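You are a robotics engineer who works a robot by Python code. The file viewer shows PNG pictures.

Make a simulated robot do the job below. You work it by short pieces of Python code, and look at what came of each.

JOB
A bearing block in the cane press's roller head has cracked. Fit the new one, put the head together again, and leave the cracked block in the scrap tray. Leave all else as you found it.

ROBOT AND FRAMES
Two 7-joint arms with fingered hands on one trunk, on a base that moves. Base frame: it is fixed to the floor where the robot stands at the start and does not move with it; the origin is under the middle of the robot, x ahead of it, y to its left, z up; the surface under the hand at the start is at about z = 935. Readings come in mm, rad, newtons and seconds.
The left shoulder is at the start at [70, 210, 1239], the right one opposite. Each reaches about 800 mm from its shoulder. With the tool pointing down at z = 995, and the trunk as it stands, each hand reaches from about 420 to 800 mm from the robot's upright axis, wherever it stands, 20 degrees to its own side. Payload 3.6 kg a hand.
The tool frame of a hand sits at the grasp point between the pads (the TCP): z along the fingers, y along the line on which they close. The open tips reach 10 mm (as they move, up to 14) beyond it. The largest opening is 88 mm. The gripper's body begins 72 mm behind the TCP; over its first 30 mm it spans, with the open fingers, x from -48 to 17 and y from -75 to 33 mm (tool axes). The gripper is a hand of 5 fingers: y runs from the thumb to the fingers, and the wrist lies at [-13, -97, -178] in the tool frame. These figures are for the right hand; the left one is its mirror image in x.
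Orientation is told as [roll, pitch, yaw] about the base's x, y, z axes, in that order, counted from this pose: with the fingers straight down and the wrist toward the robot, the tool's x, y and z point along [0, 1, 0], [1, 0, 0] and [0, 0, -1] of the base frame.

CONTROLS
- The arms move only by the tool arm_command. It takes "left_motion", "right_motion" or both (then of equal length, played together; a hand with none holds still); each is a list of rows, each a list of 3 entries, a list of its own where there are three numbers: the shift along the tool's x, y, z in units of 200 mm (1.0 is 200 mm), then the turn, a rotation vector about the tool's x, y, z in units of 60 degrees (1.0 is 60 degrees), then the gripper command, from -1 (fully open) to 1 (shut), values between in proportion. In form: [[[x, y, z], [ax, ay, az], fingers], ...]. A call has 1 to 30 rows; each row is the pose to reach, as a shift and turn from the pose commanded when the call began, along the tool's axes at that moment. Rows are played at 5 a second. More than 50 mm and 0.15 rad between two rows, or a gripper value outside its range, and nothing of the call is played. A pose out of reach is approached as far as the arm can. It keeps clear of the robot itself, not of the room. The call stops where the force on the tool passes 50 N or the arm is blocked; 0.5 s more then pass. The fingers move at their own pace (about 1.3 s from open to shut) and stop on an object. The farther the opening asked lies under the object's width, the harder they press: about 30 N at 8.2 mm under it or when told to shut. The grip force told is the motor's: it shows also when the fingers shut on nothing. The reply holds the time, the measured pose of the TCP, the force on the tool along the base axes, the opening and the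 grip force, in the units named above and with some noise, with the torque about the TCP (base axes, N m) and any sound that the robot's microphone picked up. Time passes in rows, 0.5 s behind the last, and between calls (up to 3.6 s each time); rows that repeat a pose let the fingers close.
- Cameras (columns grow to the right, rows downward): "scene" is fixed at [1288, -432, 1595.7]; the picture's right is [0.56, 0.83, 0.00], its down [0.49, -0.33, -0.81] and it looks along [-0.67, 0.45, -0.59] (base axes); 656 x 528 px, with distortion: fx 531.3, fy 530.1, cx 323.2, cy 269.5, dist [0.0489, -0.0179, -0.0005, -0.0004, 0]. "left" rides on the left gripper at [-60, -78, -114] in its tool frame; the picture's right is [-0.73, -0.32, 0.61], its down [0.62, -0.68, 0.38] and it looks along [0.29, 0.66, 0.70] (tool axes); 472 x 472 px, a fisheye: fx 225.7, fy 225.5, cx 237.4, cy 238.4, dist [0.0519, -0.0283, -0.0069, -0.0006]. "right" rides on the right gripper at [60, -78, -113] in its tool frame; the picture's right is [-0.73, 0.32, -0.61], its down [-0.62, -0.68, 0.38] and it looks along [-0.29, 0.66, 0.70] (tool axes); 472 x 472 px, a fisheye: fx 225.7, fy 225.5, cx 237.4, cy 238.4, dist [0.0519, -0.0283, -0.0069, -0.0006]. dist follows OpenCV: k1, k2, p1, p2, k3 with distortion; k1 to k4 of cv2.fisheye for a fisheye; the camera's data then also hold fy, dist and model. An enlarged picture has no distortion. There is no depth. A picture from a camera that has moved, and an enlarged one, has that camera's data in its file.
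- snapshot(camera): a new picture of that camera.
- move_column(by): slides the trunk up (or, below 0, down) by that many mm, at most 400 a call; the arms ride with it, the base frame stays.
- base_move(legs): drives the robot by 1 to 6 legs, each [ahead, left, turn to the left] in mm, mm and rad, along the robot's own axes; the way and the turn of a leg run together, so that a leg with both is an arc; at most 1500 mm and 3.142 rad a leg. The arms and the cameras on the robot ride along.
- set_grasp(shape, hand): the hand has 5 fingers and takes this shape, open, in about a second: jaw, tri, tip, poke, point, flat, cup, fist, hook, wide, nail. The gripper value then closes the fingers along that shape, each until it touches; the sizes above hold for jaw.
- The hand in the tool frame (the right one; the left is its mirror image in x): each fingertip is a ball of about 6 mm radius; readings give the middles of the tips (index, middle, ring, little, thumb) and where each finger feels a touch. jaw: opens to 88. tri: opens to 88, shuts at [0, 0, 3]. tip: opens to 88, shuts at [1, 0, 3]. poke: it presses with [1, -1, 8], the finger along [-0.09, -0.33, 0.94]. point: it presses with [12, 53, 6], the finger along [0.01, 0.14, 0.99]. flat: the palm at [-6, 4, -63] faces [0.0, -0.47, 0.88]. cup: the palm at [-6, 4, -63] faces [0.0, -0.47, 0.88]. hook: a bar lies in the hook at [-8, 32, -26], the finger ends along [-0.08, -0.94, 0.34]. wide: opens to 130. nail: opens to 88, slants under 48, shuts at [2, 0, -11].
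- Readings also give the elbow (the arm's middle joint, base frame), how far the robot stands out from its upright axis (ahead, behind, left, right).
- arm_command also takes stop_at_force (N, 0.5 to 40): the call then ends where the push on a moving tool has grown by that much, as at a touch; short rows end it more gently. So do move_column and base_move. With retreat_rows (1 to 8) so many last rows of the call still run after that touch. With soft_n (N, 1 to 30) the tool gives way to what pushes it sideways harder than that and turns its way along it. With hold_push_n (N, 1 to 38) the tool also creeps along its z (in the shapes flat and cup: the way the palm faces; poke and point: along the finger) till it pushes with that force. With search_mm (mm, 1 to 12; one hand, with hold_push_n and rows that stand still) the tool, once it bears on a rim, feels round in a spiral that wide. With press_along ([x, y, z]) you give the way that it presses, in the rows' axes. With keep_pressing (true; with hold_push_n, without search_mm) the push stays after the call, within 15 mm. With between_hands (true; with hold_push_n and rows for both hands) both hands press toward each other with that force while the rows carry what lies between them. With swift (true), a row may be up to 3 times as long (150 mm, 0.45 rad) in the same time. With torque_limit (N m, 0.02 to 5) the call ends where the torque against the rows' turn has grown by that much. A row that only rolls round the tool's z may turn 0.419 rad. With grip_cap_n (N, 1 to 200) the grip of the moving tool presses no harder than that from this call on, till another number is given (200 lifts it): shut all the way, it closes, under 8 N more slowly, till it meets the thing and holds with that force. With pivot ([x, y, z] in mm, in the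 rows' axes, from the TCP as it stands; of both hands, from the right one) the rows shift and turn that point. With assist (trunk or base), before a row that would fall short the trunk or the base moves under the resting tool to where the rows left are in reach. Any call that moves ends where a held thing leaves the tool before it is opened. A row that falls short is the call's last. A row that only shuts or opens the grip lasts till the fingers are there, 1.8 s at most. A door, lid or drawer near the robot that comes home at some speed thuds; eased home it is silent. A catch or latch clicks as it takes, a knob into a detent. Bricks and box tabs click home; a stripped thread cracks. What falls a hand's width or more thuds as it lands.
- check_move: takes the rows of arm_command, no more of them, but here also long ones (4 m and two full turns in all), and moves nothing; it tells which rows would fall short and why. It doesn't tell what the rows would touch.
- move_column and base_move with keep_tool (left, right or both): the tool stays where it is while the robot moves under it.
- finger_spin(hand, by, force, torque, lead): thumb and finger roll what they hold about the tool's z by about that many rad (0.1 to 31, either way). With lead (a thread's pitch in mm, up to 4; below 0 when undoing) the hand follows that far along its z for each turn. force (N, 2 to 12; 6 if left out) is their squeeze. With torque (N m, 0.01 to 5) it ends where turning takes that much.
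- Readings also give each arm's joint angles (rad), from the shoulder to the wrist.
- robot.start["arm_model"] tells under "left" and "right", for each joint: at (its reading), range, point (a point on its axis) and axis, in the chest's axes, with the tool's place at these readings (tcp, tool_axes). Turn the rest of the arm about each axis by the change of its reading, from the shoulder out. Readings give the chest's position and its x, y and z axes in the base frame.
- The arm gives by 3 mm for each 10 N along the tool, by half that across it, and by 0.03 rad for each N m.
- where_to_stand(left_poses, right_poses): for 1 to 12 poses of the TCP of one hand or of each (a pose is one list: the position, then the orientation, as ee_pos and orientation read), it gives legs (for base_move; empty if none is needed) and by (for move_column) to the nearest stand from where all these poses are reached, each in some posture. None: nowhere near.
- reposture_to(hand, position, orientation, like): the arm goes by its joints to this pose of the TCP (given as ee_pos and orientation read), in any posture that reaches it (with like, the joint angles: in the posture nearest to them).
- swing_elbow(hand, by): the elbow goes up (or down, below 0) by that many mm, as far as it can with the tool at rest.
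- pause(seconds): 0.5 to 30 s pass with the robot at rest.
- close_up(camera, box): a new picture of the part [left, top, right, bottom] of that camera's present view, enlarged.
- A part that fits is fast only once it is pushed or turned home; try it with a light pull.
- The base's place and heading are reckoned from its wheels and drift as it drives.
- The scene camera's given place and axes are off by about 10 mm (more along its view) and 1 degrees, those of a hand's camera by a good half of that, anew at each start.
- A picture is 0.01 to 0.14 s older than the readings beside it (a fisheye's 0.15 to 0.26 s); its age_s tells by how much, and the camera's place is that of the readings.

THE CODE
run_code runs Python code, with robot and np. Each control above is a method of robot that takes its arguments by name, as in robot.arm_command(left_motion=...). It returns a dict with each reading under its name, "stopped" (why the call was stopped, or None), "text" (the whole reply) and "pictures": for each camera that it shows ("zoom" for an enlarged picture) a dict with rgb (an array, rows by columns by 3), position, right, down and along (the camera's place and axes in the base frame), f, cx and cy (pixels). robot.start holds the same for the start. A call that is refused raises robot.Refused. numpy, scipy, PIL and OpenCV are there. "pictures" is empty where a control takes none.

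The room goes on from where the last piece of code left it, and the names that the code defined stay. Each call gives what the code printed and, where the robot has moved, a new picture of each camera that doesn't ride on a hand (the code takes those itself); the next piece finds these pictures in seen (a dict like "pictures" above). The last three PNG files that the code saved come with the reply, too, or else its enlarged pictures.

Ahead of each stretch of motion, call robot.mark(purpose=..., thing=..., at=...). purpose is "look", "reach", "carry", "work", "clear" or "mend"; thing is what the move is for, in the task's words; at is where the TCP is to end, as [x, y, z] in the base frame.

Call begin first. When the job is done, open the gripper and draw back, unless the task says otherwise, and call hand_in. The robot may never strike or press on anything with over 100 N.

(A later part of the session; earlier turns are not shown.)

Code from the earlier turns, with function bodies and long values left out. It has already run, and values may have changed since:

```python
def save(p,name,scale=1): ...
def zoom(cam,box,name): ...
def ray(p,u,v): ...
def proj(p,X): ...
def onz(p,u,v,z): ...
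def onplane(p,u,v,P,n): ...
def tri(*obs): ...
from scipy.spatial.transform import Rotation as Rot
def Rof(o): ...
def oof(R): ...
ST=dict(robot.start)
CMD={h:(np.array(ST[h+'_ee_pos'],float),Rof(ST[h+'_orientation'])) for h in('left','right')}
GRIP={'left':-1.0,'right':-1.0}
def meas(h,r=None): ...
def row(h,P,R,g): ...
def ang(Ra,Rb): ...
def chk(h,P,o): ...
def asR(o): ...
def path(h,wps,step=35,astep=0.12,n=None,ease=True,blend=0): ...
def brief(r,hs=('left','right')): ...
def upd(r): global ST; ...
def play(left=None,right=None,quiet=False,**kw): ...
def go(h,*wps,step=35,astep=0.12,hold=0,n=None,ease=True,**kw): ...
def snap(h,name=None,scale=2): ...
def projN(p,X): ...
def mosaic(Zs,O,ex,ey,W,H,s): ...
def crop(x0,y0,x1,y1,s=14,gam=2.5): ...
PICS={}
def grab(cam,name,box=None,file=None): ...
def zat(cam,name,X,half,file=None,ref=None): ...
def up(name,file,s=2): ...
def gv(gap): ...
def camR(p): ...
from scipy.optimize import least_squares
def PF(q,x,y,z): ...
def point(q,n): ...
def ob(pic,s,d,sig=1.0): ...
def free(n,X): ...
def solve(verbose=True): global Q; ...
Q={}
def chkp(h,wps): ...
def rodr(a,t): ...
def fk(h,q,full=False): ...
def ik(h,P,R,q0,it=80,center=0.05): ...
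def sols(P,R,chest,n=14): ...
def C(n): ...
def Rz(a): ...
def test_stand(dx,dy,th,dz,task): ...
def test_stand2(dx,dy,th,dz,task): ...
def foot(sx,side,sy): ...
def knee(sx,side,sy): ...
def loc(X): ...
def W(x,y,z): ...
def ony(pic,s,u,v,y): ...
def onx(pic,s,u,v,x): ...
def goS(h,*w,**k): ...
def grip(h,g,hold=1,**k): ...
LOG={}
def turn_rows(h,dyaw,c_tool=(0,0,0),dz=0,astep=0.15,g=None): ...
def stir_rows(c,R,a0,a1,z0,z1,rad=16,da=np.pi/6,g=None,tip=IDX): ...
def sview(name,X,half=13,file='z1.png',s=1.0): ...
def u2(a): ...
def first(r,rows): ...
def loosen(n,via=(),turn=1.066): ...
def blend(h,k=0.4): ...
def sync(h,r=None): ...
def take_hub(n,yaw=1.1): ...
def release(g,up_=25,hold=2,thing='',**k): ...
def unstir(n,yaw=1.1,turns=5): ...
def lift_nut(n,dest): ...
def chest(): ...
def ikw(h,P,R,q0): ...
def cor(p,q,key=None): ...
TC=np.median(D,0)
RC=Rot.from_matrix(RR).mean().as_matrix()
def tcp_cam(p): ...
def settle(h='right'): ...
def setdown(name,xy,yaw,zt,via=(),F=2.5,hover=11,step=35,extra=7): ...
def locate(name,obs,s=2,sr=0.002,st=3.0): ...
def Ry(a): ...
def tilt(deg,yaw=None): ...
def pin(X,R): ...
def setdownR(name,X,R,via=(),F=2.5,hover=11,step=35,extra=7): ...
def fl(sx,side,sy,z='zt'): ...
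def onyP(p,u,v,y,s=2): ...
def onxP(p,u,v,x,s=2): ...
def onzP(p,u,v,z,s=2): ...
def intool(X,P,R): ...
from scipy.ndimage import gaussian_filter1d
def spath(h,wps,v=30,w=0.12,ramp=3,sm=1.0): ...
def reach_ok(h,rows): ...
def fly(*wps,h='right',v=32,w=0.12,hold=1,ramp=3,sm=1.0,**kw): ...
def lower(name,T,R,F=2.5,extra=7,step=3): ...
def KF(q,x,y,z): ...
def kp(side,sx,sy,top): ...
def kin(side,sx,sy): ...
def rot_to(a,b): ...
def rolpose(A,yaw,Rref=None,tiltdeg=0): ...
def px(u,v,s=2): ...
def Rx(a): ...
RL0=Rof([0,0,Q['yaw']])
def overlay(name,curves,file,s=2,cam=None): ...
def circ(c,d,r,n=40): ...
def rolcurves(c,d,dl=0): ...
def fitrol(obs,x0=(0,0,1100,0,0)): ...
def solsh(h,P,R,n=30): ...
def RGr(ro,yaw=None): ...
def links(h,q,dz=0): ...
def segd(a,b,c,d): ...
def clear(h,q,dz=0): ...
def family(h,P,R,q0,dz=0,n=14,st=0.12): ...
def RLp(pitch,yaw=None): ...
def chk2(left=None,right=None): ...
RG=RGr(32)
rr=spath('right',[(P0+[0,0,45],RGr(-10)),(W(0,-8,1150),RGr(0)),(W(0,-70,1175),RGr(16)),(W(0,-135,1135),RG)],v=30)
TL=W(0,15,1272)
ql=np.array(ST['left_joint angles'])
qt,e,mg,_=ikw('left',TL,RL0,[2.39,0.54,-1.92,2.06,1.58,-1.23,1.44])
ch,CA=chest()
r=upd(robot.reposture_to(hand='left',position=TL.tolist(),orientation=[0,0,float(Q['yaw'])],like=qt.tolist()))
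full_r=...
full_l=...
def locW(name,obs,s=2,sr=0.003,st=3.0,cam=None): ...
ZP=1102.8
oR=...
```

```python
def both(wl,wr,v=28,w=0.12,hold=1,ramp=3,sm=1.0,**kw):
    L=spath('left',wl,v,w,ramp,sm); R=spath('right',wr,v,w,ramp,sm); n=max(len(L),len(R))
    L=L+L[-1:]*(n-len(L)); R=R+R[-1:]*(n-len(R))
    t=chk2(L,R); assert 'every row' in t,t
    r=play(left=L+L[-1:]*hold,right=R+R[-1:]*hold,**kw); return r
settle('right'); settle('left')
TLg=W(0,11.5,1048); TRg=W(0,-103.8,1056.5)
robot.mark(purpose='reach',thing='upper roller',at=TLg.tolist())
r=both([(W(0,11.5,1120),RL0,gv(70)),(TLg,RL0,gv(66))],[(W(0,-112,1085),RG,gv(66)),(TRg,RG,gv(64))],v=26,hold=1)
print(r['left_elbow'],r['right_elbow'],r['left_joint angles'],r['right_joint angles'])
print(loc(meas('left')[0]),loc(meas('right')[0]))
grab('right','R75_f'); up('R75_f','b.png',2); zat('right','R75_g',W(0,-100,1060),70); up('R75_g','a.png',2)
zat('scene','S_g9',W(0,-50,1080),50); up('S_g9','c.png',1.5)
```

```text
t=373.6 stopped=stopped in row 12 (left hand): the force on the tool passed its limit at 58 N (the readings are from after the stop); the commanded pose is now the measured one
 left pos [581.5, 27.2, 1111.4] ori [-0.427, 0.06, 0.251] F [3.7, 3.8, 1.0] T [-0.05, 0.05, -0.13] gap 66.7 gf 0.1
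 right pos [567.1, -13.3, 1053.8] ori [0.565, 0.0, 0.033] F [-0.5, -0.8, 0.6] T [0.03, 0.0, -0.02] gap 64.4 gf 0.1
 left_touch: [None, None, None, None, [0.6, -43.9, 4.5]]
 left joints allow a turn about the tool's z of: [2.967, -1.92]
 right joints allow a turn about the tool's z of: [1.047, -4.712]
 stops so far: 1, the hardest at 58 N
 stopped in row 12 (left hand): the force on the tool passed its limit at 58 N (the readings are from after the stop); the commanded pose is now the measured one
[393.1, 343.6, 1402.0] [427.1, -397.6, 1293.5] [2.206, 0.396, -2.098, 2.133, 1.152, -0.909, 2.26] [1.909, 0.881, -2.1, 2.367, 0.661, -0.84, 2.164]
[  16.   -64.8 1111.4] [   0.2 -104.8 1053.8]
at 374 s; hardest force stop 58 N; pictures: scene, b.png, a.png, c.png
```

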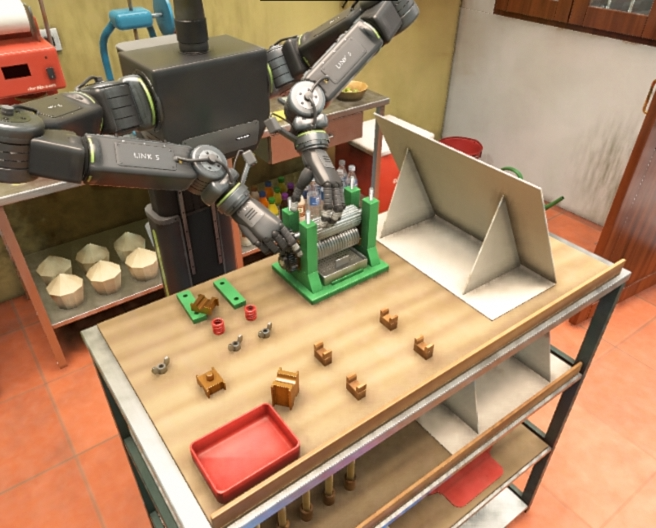

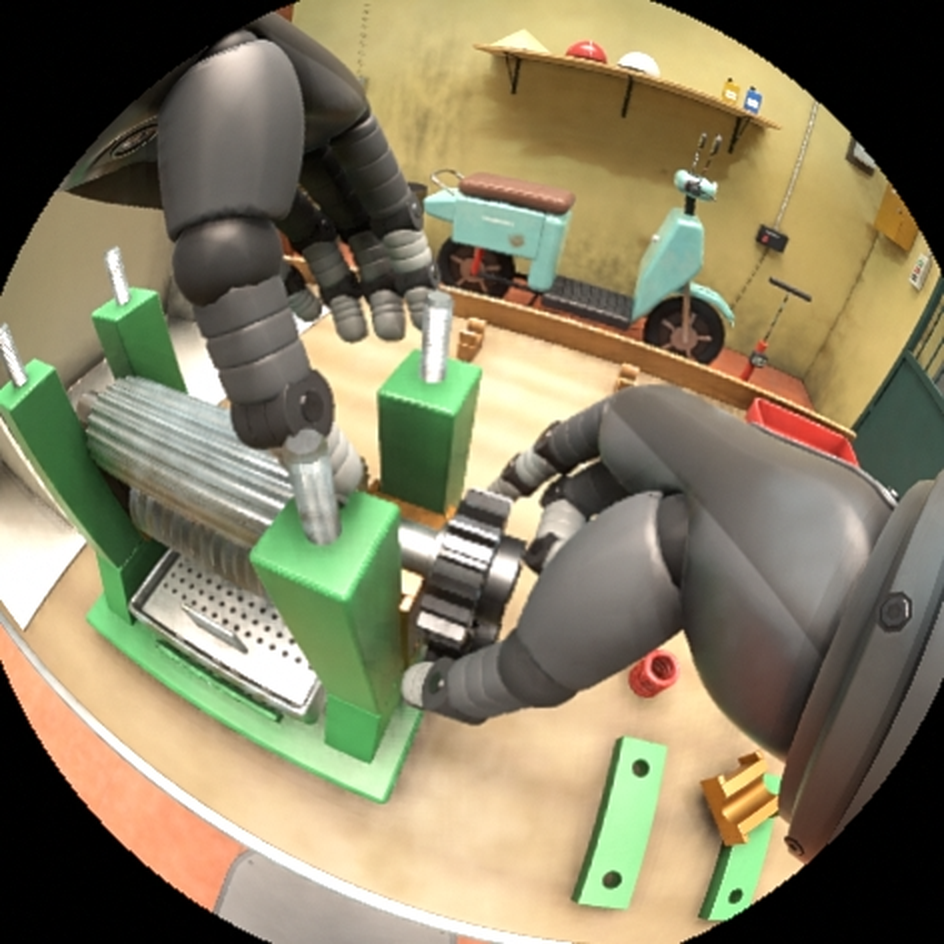

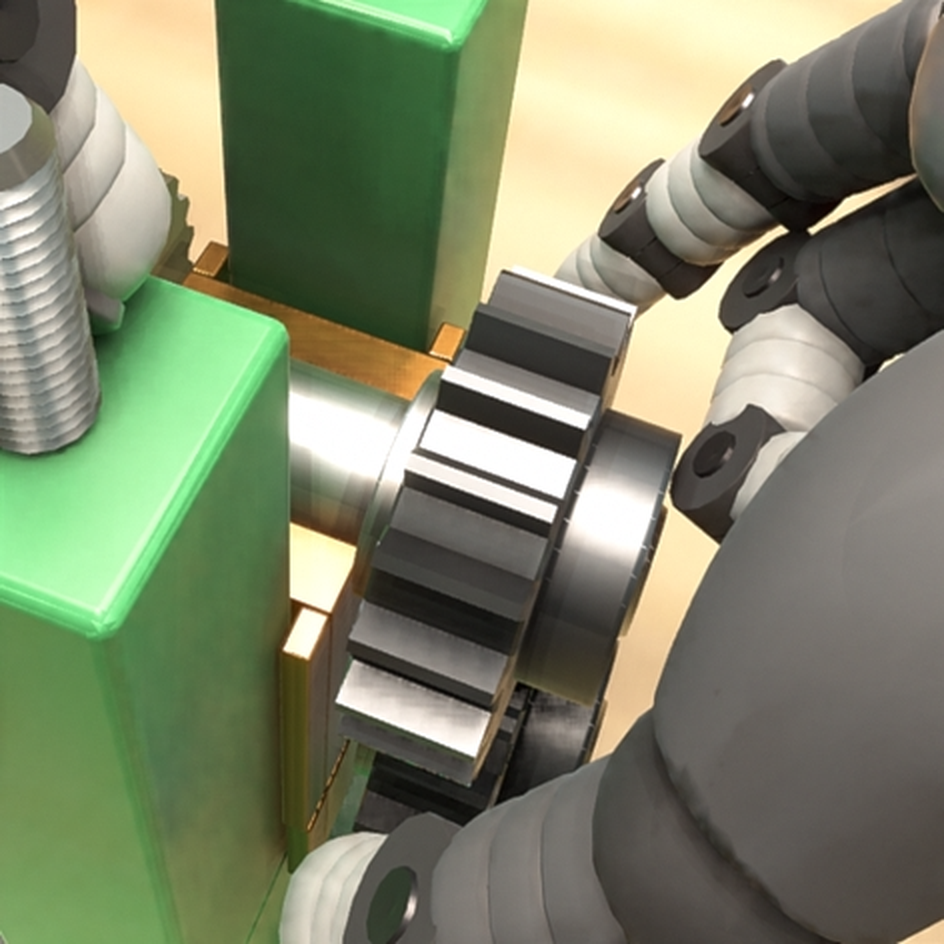

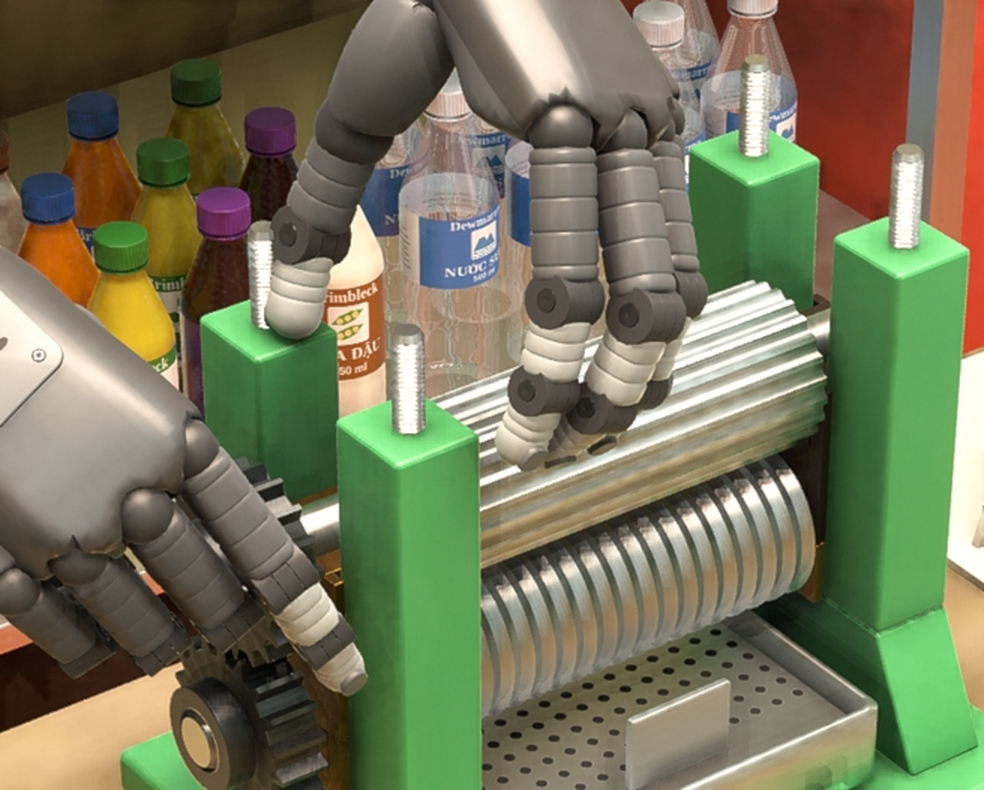

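```python
p=robot.start['pictures']['left']; Ps,Rs=meas('left',robot.start)
print('right mount',TC,RC.round(3).tolist())
Mx=np.diag([-1.,1,1])
print('left mount from start',(Rs.T@(p['position']-Ps)).round(2),(Rs.T@camR(p)).round(3).tolist())
# mean mount over all left pictures taken at rest
LS=[v for k,v in PICS.items() if v.get('cam')=='left' and 'tcp' in v and k.endswith('_f')]
for v in LS: print((v['tcp'][1].T@(v['position']-v['tcp'][0])).round(1),end=' ')
TCL=Mx@TC; RCL=Mx@RC@np.diag([-1.,1,1]); print('\nmirror',TCL,RCL.round(3).tolist())
st=[W(x,y,1128.6) for x in(-30,30) for y in(-75.1,75.1)]
cv=[circ(X,[0,0,1],4) for X in st]+[[W(sx*16.6,sy*63.8,ZP),W(sx*42,sy*63.8,ZP),W(sx*42,sy*86.4,ZP),W(sx*16.6,sy*86.4,ZP),W(sx*16.6,sy*63.8,ZP)] for sx in(-1,1) for sy in(-1,1)]
POSTS=cv
overlay('S_g9',cv,'a.png',1.5); overlay('S_g5',cv,'b.png',1.5)
print(CMD['left'][0],meas('left')[0],CMD['right'][0],meas('right')[0])
```

```text
right mount [  58.86  -77.25 -112.9 ] [[-0.726, -0.623, -0.29], [0.323, -0.682, 0.657], [-0.607, 0.383, 0.696]]
left mount from start [ -59.24  -78.22 -113.6 ] [[-0.726, 0.624, 0.289], [-0.324, -0.68, 0.657], [0.607, 0.383, 0.696]]
[ -58.8  -75.9 -111.7] [ -58.8  -75.9 -111.7] [ -59.1  -76.1 -112.8] [ -57.6  -77.3 -111.9] [ -60.5  -77.6 -113.8] 
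mirror [ -58.86  -77.25 -112.9 ] [[-0.726, 0.623, 0.29], [-0.323, -0.682, 0.657], [0.607, 0.383, 0.696]]
[ 580.96   26.49 1110.94] [ 581.5   27.2 1111.4] [ 567.1  -13.3 1053.8] [ 567.1  -13.3 1053.8]
at 374 s; pictures: a.png, b.png
```

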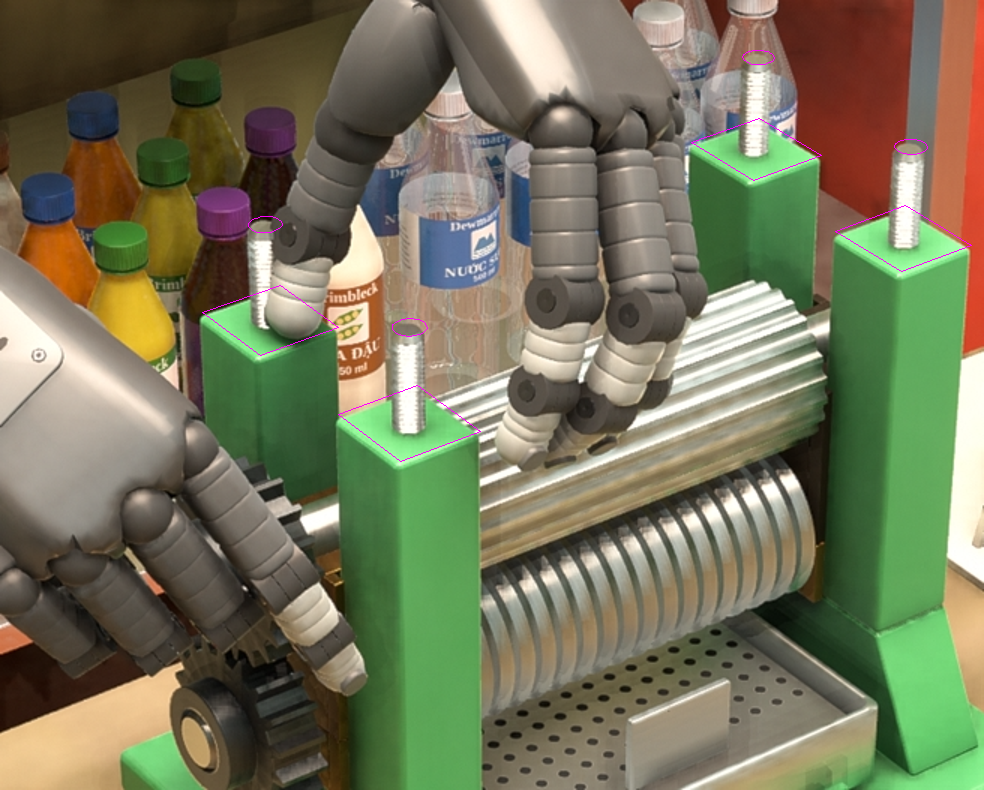

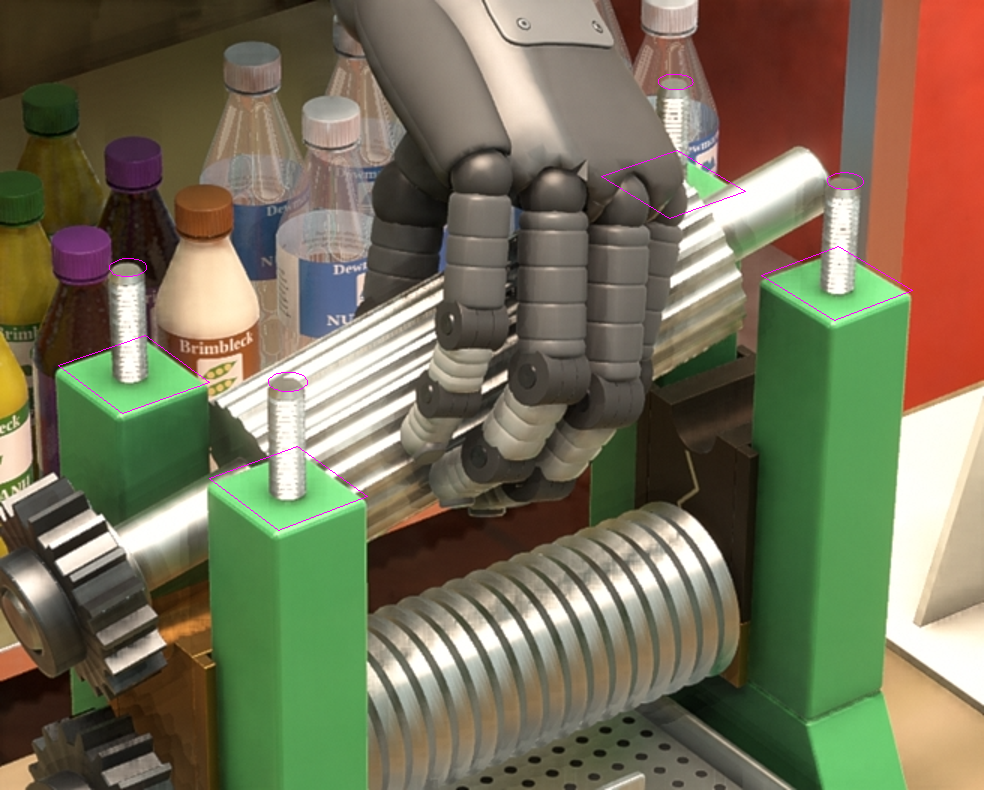

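```python
def tcp_cam(p,h=None):
    h=h or p.get('cam','right'); RC_,TC_=(RCL,TCL) if h=='left' else (RC,TC)
    R=camR(p)@RC_.T; return p['position']-R@TC_,R
def settle(h='right'):
    p=robot.snapshot(camera=h)['pictures'][h]; Pc,Rc=tcp_cam(p,h); Pm,Rm=meas(h); P0,R0_=CMD[h]
    assert np.linalg.norm(Pc-Pm)<6 and np.linalg.norm(P0-Pm)<9 and ang(Rc,Rm)<0.04,(Pc,Pm,P0)
    Rr=Rot.from_matrix([Rc,Rm,R0_]).mean([0.35,0.3,0.35]).as_matrix()
    CMD[h]=(0.4*Pc+0.25*Pm+0.35*P0,Rr); return Pc
print(settle('left'),settle('right'))
P0,R0_=CMD['left']
robot.mark(purpose='mend',thing='upper roller',at=W(0,11.5,1095).tolist())
r=fly((P0+[0,14,10],R0_),(W(4,-5,1122),Rot.from_matrix([R0_,RL0]).mean([0.25,0.75]).as_matrix()),(W(0,11.5,1112),RL0),(W(0,11.5,1092),RL0),h='left',v=20,w=0.1,sm=0.7,hold=0)
print(loc(settle('left')),loc(meas('left')[0]))
zat('scene','S_g10',W(0,-30,1090),55); up('S_g10','c.png',1.5)
grab('right','R76_f'); up('R76_f','b.png',2)
```

```text
[ 583.44   27.15 1111.4 ] [ 566.54  -13.08 1054.12]
t=376.0 stopped=None
 left pos [563.8, 104.3, 1094.9] ori [0.001, -0.004, 0.036] F [0.5, 0.1, -0.5] T [0.02, -0.01, -0.05] gap 65.3 gf 0.0
 left joints allow a turn about the tool's z of: [0.698, -1.745]
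 stops so far: 1, the hardest at 58 N
[   1.9   11.8 1094.9] [   1.1   12.9 1094.9]
at 376 s; pictures: scene, c.png, b.png
```

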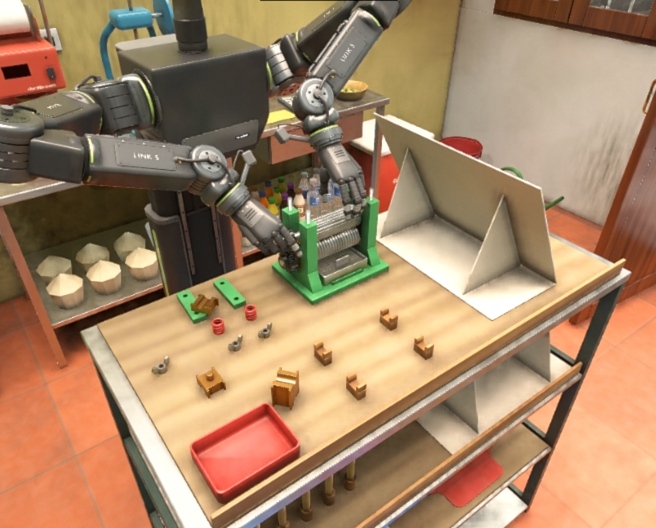

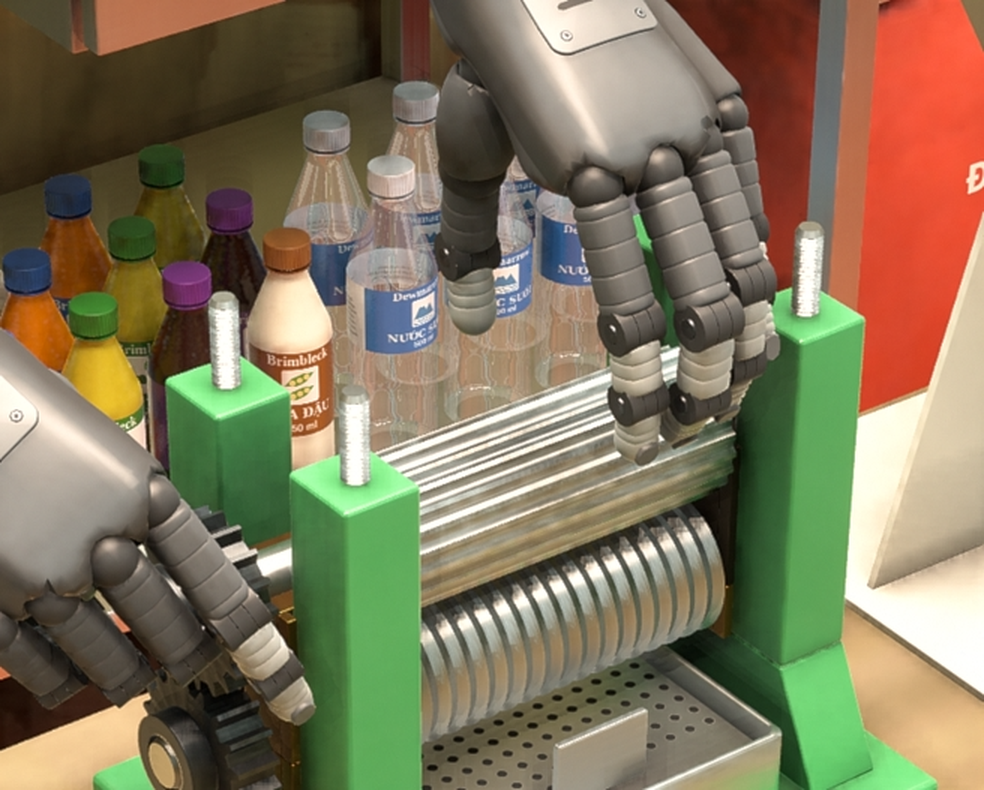

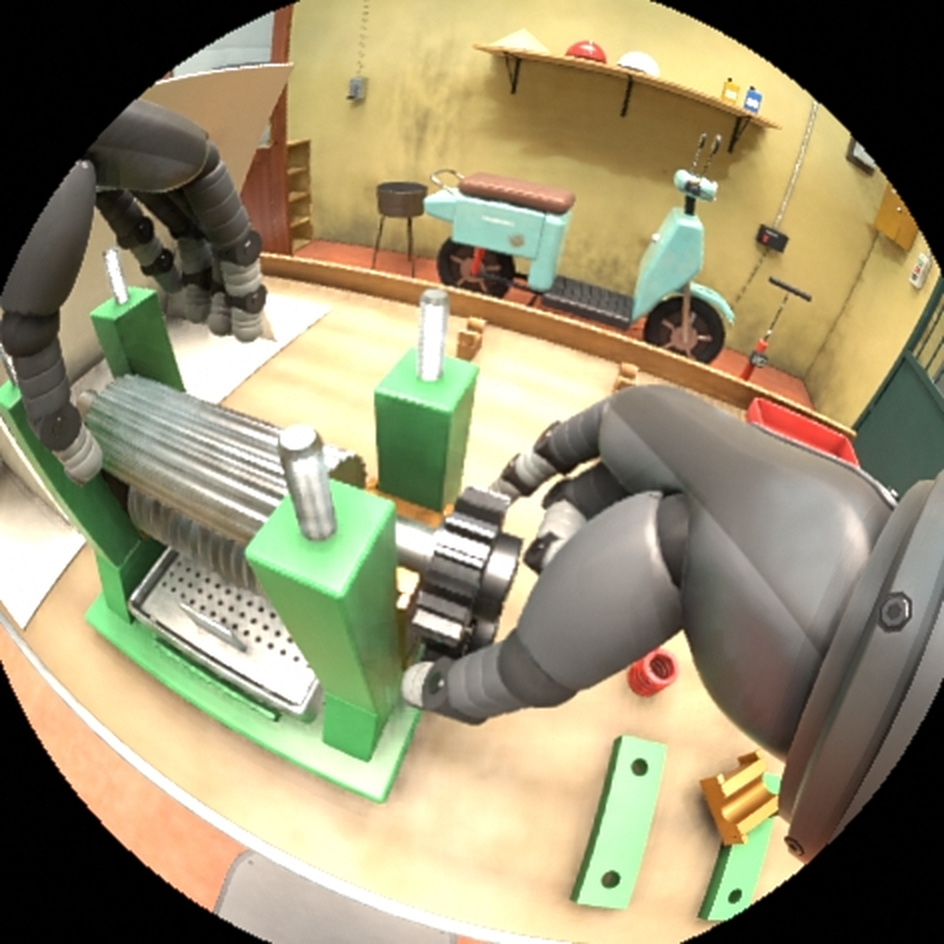

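```python
robot.mark(purpose='reach',thing='upper roller',at=TLg.tolist())
r=go('left',(W(0,10.5,1048),RL0,gv(64)),step=6,ease=False,stop_at_force=6)
print(loc(settle('left')),loc(meas('left')[0]))
zat('right','R77_g',W(0,-90,1075),85); up('R77_g','a.png',2)
zat('scene','S_g11',W(0,-30,1070),50); up('S_g11','c.png',1.5)
print(ST['right_fingertips'])
overlay('R77_g',POSTS+rolcurves(np.array([0,0,1060.]),np.array([0,1.,0]),0.7),'b.png',2,cam=cor(PICS['R77_g'],Q))
```

```text
t=378.4 stopped=None
 left pos [562.2, 102.4, 1048.9] ori [0.001, -0.004, 0.036] F [-0.6, -0.9, -0.6] T [0.0, 0.0, 0.0] gap 64.5 gf 0.0
 left joints allow a turn about the tool's z of: [0.873, -1.92]
 stops so far: 1, the hardest at 58 N
[   0.4    9.  1048.3] [  -0.6   11.  1048.9]
[[-0.3, 37.7, 3.0], [-7.3, -2.9, -39.5], [-22.0, -5.8, -45.7], [-31.1, -6.7, -52.5], [0.4, -38.9, 1.3]]
at 378 s; pictures: scene, a.png, c.png, b.png
```

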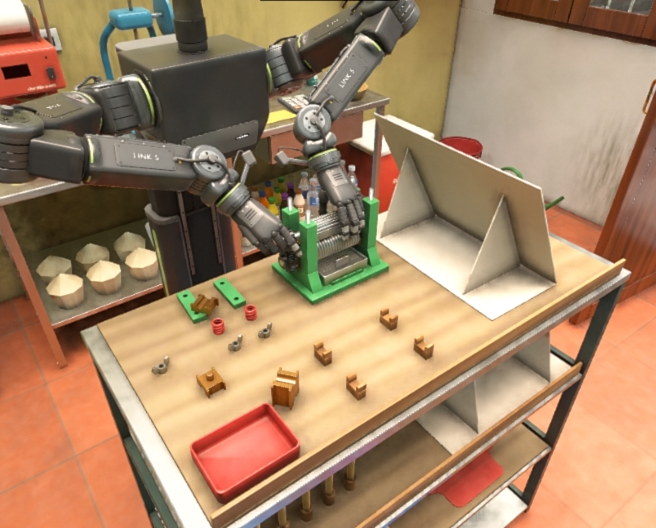

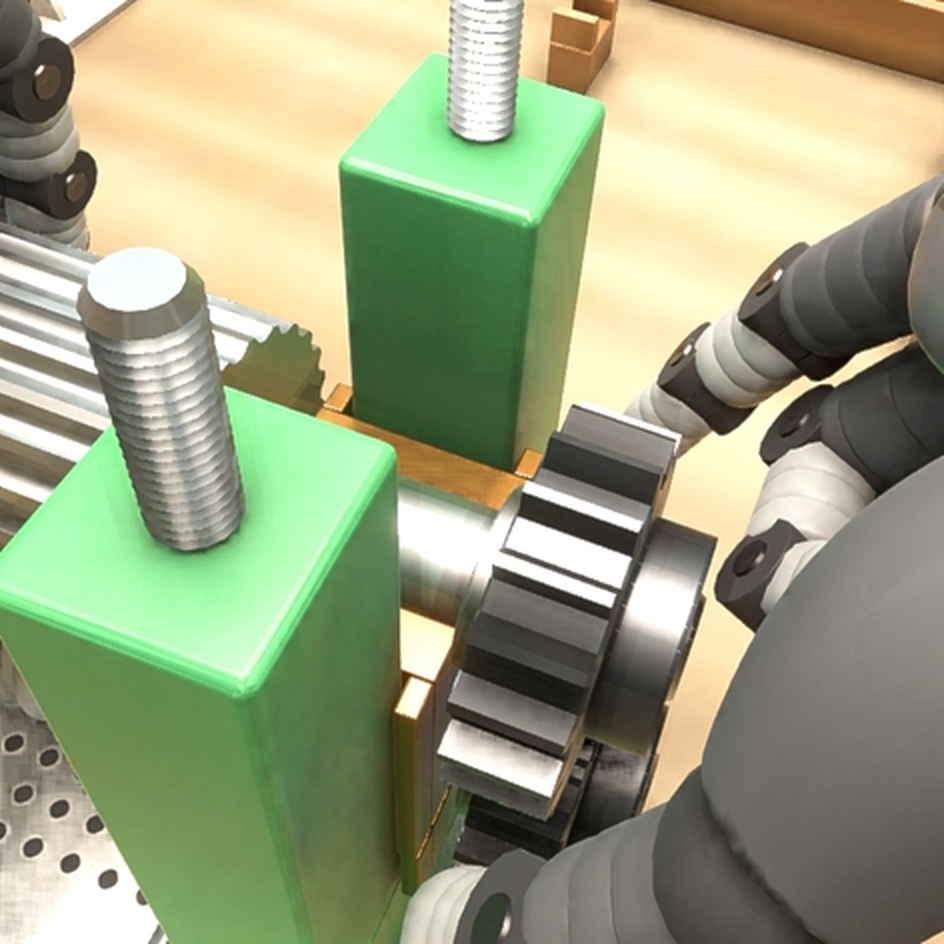

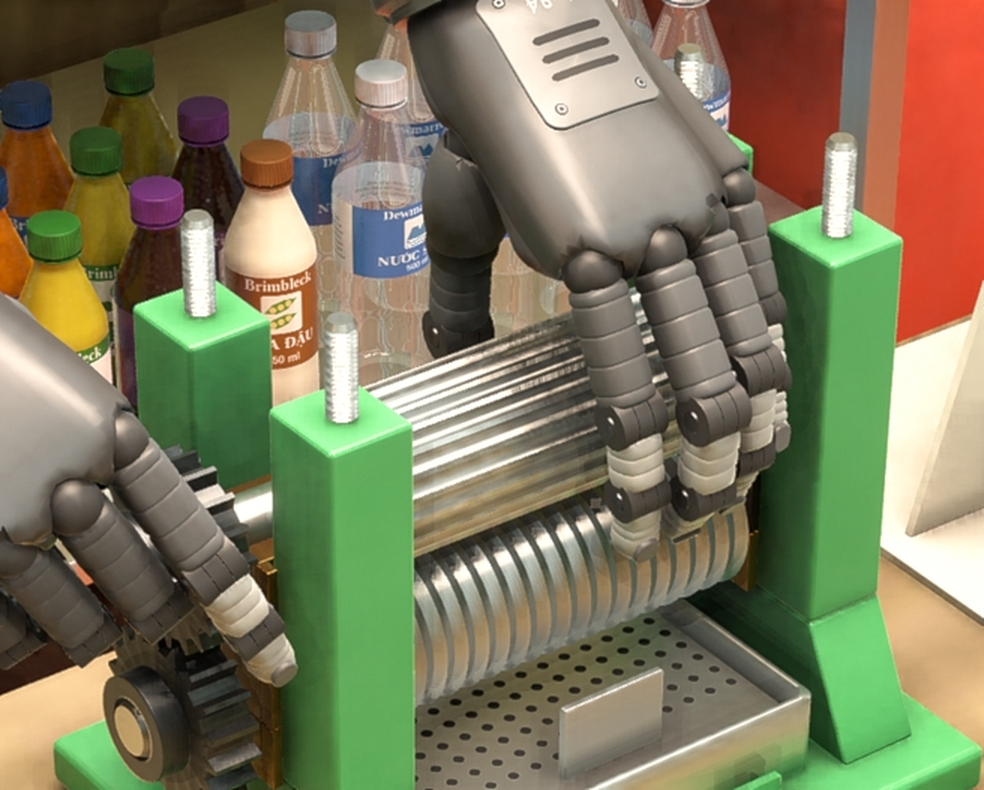

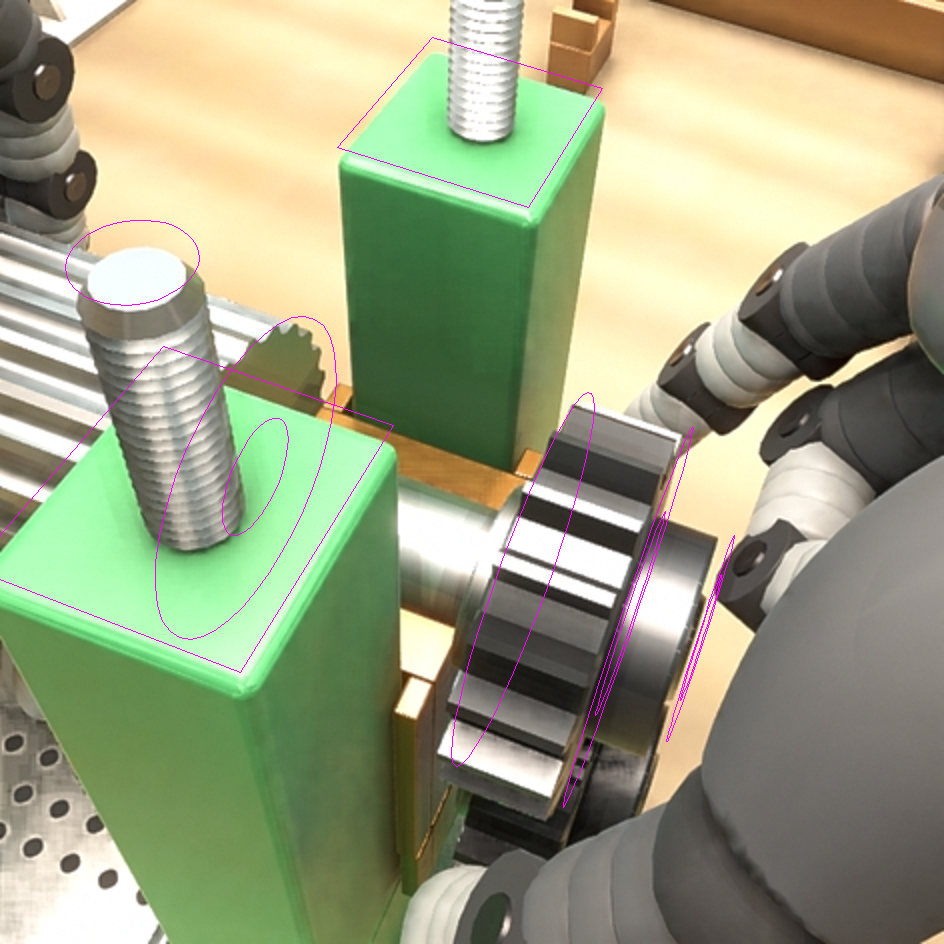

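```python
settle('right'); P0,R0_=CMD['right']; T=P0+[0,1.3,1.3]
robot.mark(purpose='reach',thing='upper gear',at=T.tolist())
r=play(right=[(T,R0_,gv(58)),(T,R0_,1),(T,R0_,1),(T,R0_,1),(T,R0_,1)],grip_cap_n=10); print(r['right_fingertips'])
robot.mark(purpose='reach',thing='upper roller',at=CMD['left'][0].tolist())
r=grip('left',1,hold=3,grip_cap_n=200); print(r['text'])
zat('right','R78_g',W(0,-90,1065),85); up('R78_g','a.png',2)
zat('scene','S_g12',W(0,-30,1070),50); up('S_g12','c.png',1.5)
```

```text
t=381.5 stopped=None
 right pos [566.2, -11.4, 1055.5] ori [0.565, 0.0, 0.033] F [0.2, -2.5, 0.1] T [0.01, 0.0, -0.06] gap 35.9 gf 9.6
 left_mean force: [0.13, -0.03, -0.14]
 right_mean force: [-0.3, -0.29, 0.0]
 right_touch: [[1.0, 19.6, 1.9], None, None, None, [0.0, -23.0, 0.4]]
 right joints allow a turn about the tool's z of: [2.443, -6.283]
 stops so far: 1, the hardest at 58 N
[[-0.8, 21.9, 2.9], [-7.3, -1.5, -49.5], [-20.8, -5.0, -55.3], [-31.2, -5.3, -59.0], [-1.3, -26.6, 3.0]]
t=383.8 stopped=None
 left pos [562.6, 100.4, 1045.8] ori [0.004, 0.0, 0.028] F [-1.3, -2.2, -0.6] T [-0.04, 0.02, -0.3] gap 25.3 gf 29.6
 left_mean force: [0.04, -0.09, -0.03]
 left_touch: [[-1.8, 16.5, -1.7], [10.1, 15.0, 1.1], [23.7, 17.4, -1.9], [36.1, 21.1, -11.1], [-0.1, -20.8, -4.7]]
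 right_mean force: [-0.11, -1.79, 0.19]
 right_touch: [[1.1, 20.6, 2.9], None, None, None, [-0.6, -23.7, -0.6]]
 left joints allow a turn about the tool's z of: [0.873, -1.92]
 stops so far: 1, the hardest at 58 N
t: 383.8
left_ee_pos: [562.6, 100.4, 1045.8]
left_orientation: [0.004, 0.0, 0.028]
left_force: [-1.3, -2.2, -0.6]
left_mean force: [0.04, -0.09, -0.03]
left_ft_torque: [-0.04, 0.02, -0.3]
left_finger_gap: 25.3
left_gripper_force: 29.6
left_shape: jaw
left_fingertips: [[-2.2, 18.2, 3.7], [10.1, 17.0, 2.9], [24.5, 21.3, 0.9], [35.7, 23.8, -10.7], [0.3, -21.4, 1.6]]
left_touch: [[-1.8, 16.5, -1.7], [10.1, 15.0, 1.1], [23.7, 17.4, -1.9], [36.1, 21.1, -11.1], [-0.1, -20.8, -4.7]]
left_joint angles: [2.192, 0.391, -2.264, 2.215, 1.059, -1.007, 1.922]
left_elbow: [400.1, 339.9, 1391.3]
right_ee_pos: [566.7, -11.4, 1055.5]
right_orientation: [0.567, 0.001, 0.034]
right_force: [0.9, -0.1, -0.3]
right_mean force: [-0.11, -1.79, 0.19]
right_ft_torque: [0.01, -0.02, 0.0]
right_finger_gap: 36.1
right_gripper_force: 9.6
right_shape: tip
right_fingertips: [[-0.2, 23.5, 2.8], [-7.3, -1.5, -49.5], [-21.4, -4.0, -55.1], [-31.2, -5.3, -59.0], [-1.2, -26.4, 2.5]]
right_touch: [[1.1, 20.6, 2.9], -, -, -, [-0.6, -23.7, -0.6]]
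right_joint angles: [1.904, 0.867, -2.093, 2.361, 0.66, -0.848, 2.171]
right_elbow: [431.8, -393.7, 1295.3]
left joints allow a turn about the tool's z of: [0.873, -1.92]
trunk travel left (down, up): [-775.0, 165.0]
robot x, y, heading: [109.2, 7.0, 0.097]
stands out: [508.0, 267.0, 376.0, 502.0]
chest position: [115.9, 4.5, 1238.7]
chest axes: [[0.9953, 0.0963, -0.0039], [-0.0963, 0.9954, 0.0013], [0.004, -0.0009, 1.0]]
stops so far: 1, the hardest at 58 N
at 384 s; pictures: scene, a.png, c.png
```

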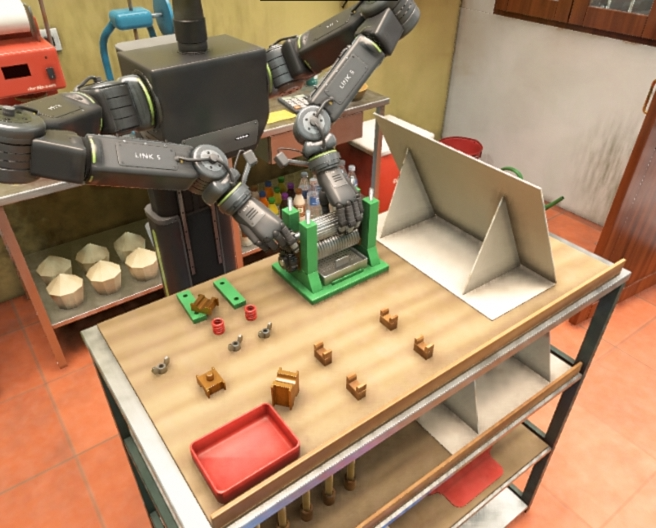

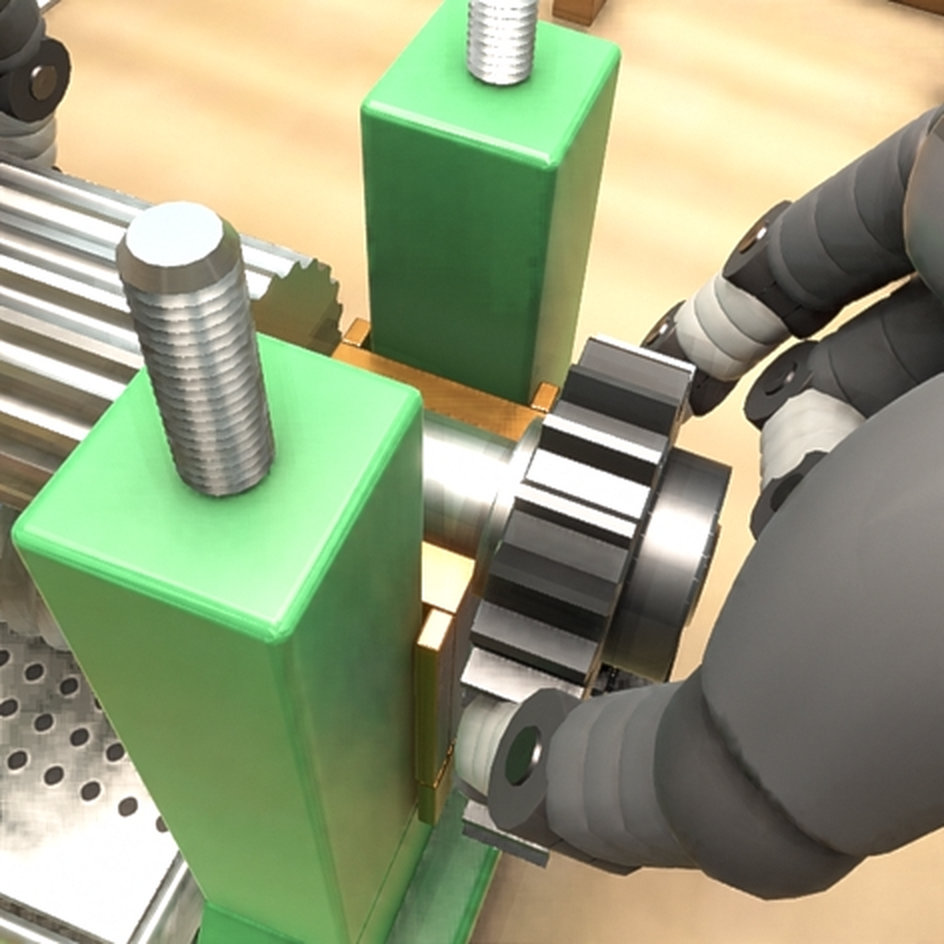

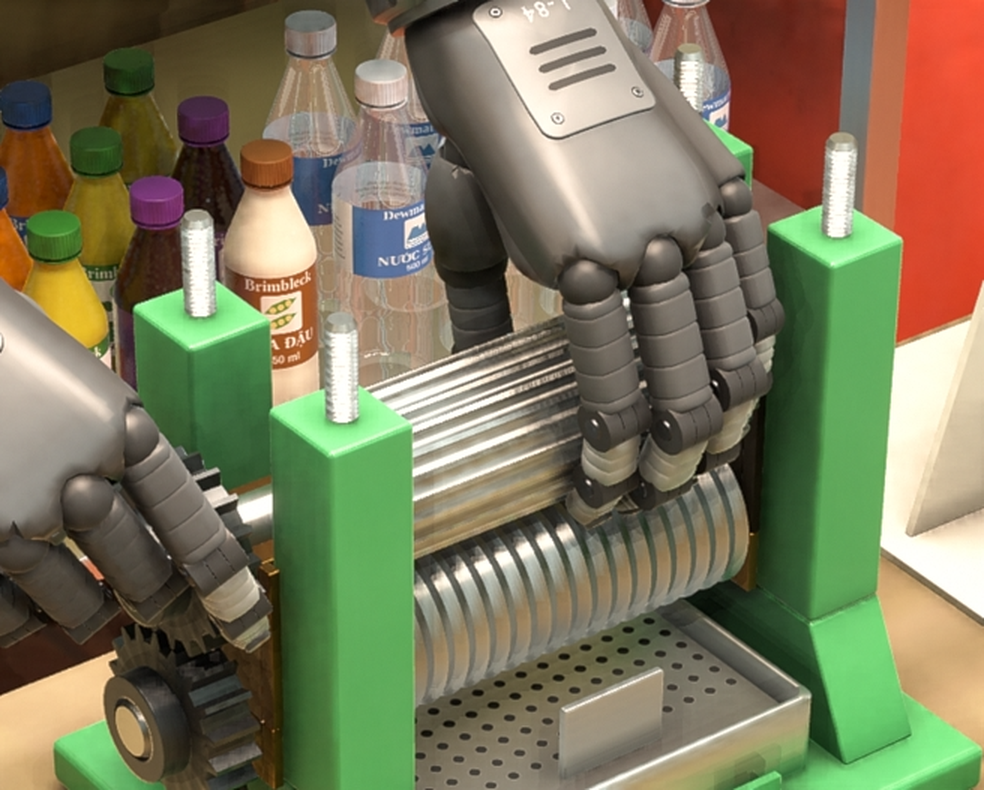

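```python
A0=W(0,0,1060); F0=Rz(Q['yaw'])
HOLD={h:(F0.T@(CMD[h][0]-A0),F0.T@CMD[h][1]) for h in('left','right')}
LOG['K0']={h:CMD[h] for h in CMD}
SAG={'left':np.array([0,0,3.0]),'right':np.array([0,0,1.0])}
def hp(h,A,yaw=None,pitch=0,sag=1):
    F=Rz(Q['yaw'] if yaw is None else yaw)@Ry(np.radians(pitch)); return (np.array(A,float)+F@HOLD[h][0]+sag*SAG[h],F@HOLD[h][1],GRIP[h])
def carry2(wps,v=25,ramp=3,sm=1.0,hold=1,n=None,lin=False,**kw):
    """wps: (axis centre, pitch, sag); one time law for both hands"""
    global RA
    K=np.array([np.r_[RA]]+[np.r_[w[0],w[1],w[2]] for w in wps]); k=6
    L=np.r_[0,np.cumsum(np.maximum(np.linalg.norm(np.diff(K[:,:3],axis=0),axis=1),1e-3))]; N=L[-1]/v
    s=np.linspace(0,L[-1],max(2,int(N*k)+1)); A=np.array([np.interp(s,L,K[:,j]) for j in range(5)]).T
    if lin: nn=int(np.ceil(N)); S=[np.array([np.interp(L[-1]*i/nn,L,K[:,j]) for j in range(5)]) for i in range(1,nn+1)]
    else:
        m=min(len(A)-1,int(4*sm*k)); B=np.r_[2*A[0]-A[m:0:-1],A,2*A[-1]-A[-2:-m-2:-1]]; A=gaussian_filter1d(B,sm*k*0.6,axis=0)[m:m+len(A)]
        nn=int(np.ceil(N+min(ramp,N))); rp=min(ramp,nn/2); t=np.linspace(0,nn,nn*20+1); vel=0.5-0.5*np.cos(np.pi*np.minimum(1,np.minimum(t,nn-t)/rp)); c=np.cumsum(vel); c=c/c[-1]*(len(A)-1)
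        S=[np.array([np.interp(c[i*20],np.arange(len(A)),A[:,j]) for j in range(5)]) for i in range(1,nn+1)]; S[-1]=K[-1]
    rows={h:[hp(h,a[:3],None,a[3],a[4]) for a in S+S[-1:]*hold] for h in('left','right')}
    t=chk2(rows['left'],rows['right']); assert 'every row' in t,t
    r=play(left=rows['left'],right=rows['right'],**kw); RA=K[-1]
    print('elbows',r['left_elbow'],r['right_elbow'],clear('left',r['left_joint angles'],r['chest position'][2]-chest()[0][2]))
    return r
RA=np.r_[A0,0,0]
robot.mark(purpose='carry',thing='upper roller',at=hp('left',W(0,0,1090))[0].tolist())
r=carry2([(W(0,0,1064),0,1),(W(0,0,1090),0,1)],v=6,ramp=2,hold=2)
print(r['left_fingertips'],r['right_fingertips'])
zat('right','R79_g',W(0,-90,1095),85); up('R79_g','a.png',2)
zat('scene','S_g13',W(0,-10,1090),50); up('S_g13','c.png',1.5)
overlay('S_g13',rolcurves(np.array([0,0,1090.]),np.array([0,1.,0]),0),'b.png',1.5)
```

```text
t=385.7 stopped=None
 left pos [562.5, 102.8, 1081.5] ori [0.002, 0.0, 0.03] F [-0.9, 1.1, -12.7] T [-0.02, -0.01, -0.22] gap 24.3 gf 30.1
 right pos [567.1, -9.2, 1086.4] ori [0.568, 0.002, 0.035] F [1.2, 0.0, -3.5] T [0.03, -0.02, 0.02] gap 35.9 gf 10.1
 left_mean force: [-1.85, 0.31, -13.12]
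 left_touch: [[-1.0, 17.7, -2.3], [9.7, 15.8, 1.0], [23.0, 16.8, -1.9], [37.9, 20.5, -10.8], [-0.1, -20.9, -5.8]]
 right_mean force: [1.96, -0.43, -3.04]
 right_touch: [[0.5, 19.7, 2.0], None, None, None, [0.8, -23.4, 0.3]]
 left joints allow a turn about the tool's z of: [0.698, -1.745]
 right joints allow a turn about the tool's z of: [2.443, -6.283]
 stops so far: 1, the hardest at 58 N
elbows [382.3, 348.7, 1412.3] [424.7, -395.2, 1312.6] (array([ 386.,  349., 1411.]), 141, 157)
[[-1.9, 18.4, 3.1], [9.8, 16.6, 3.1], [23.7, 19.9, 0.2], [37.0, 22.5, -10.6], [1.1, -21.2, 2.1]] [[0.9, 23.2, 3.3], [-7.3, -1.5, -49.5], [-21.4, -4.0, -55.1], [-31.2, -5.3, -59.0], [0.4, -25.6, 3.3]]
at 386 s; pictures: scene, a.png, c.png, b.png
```

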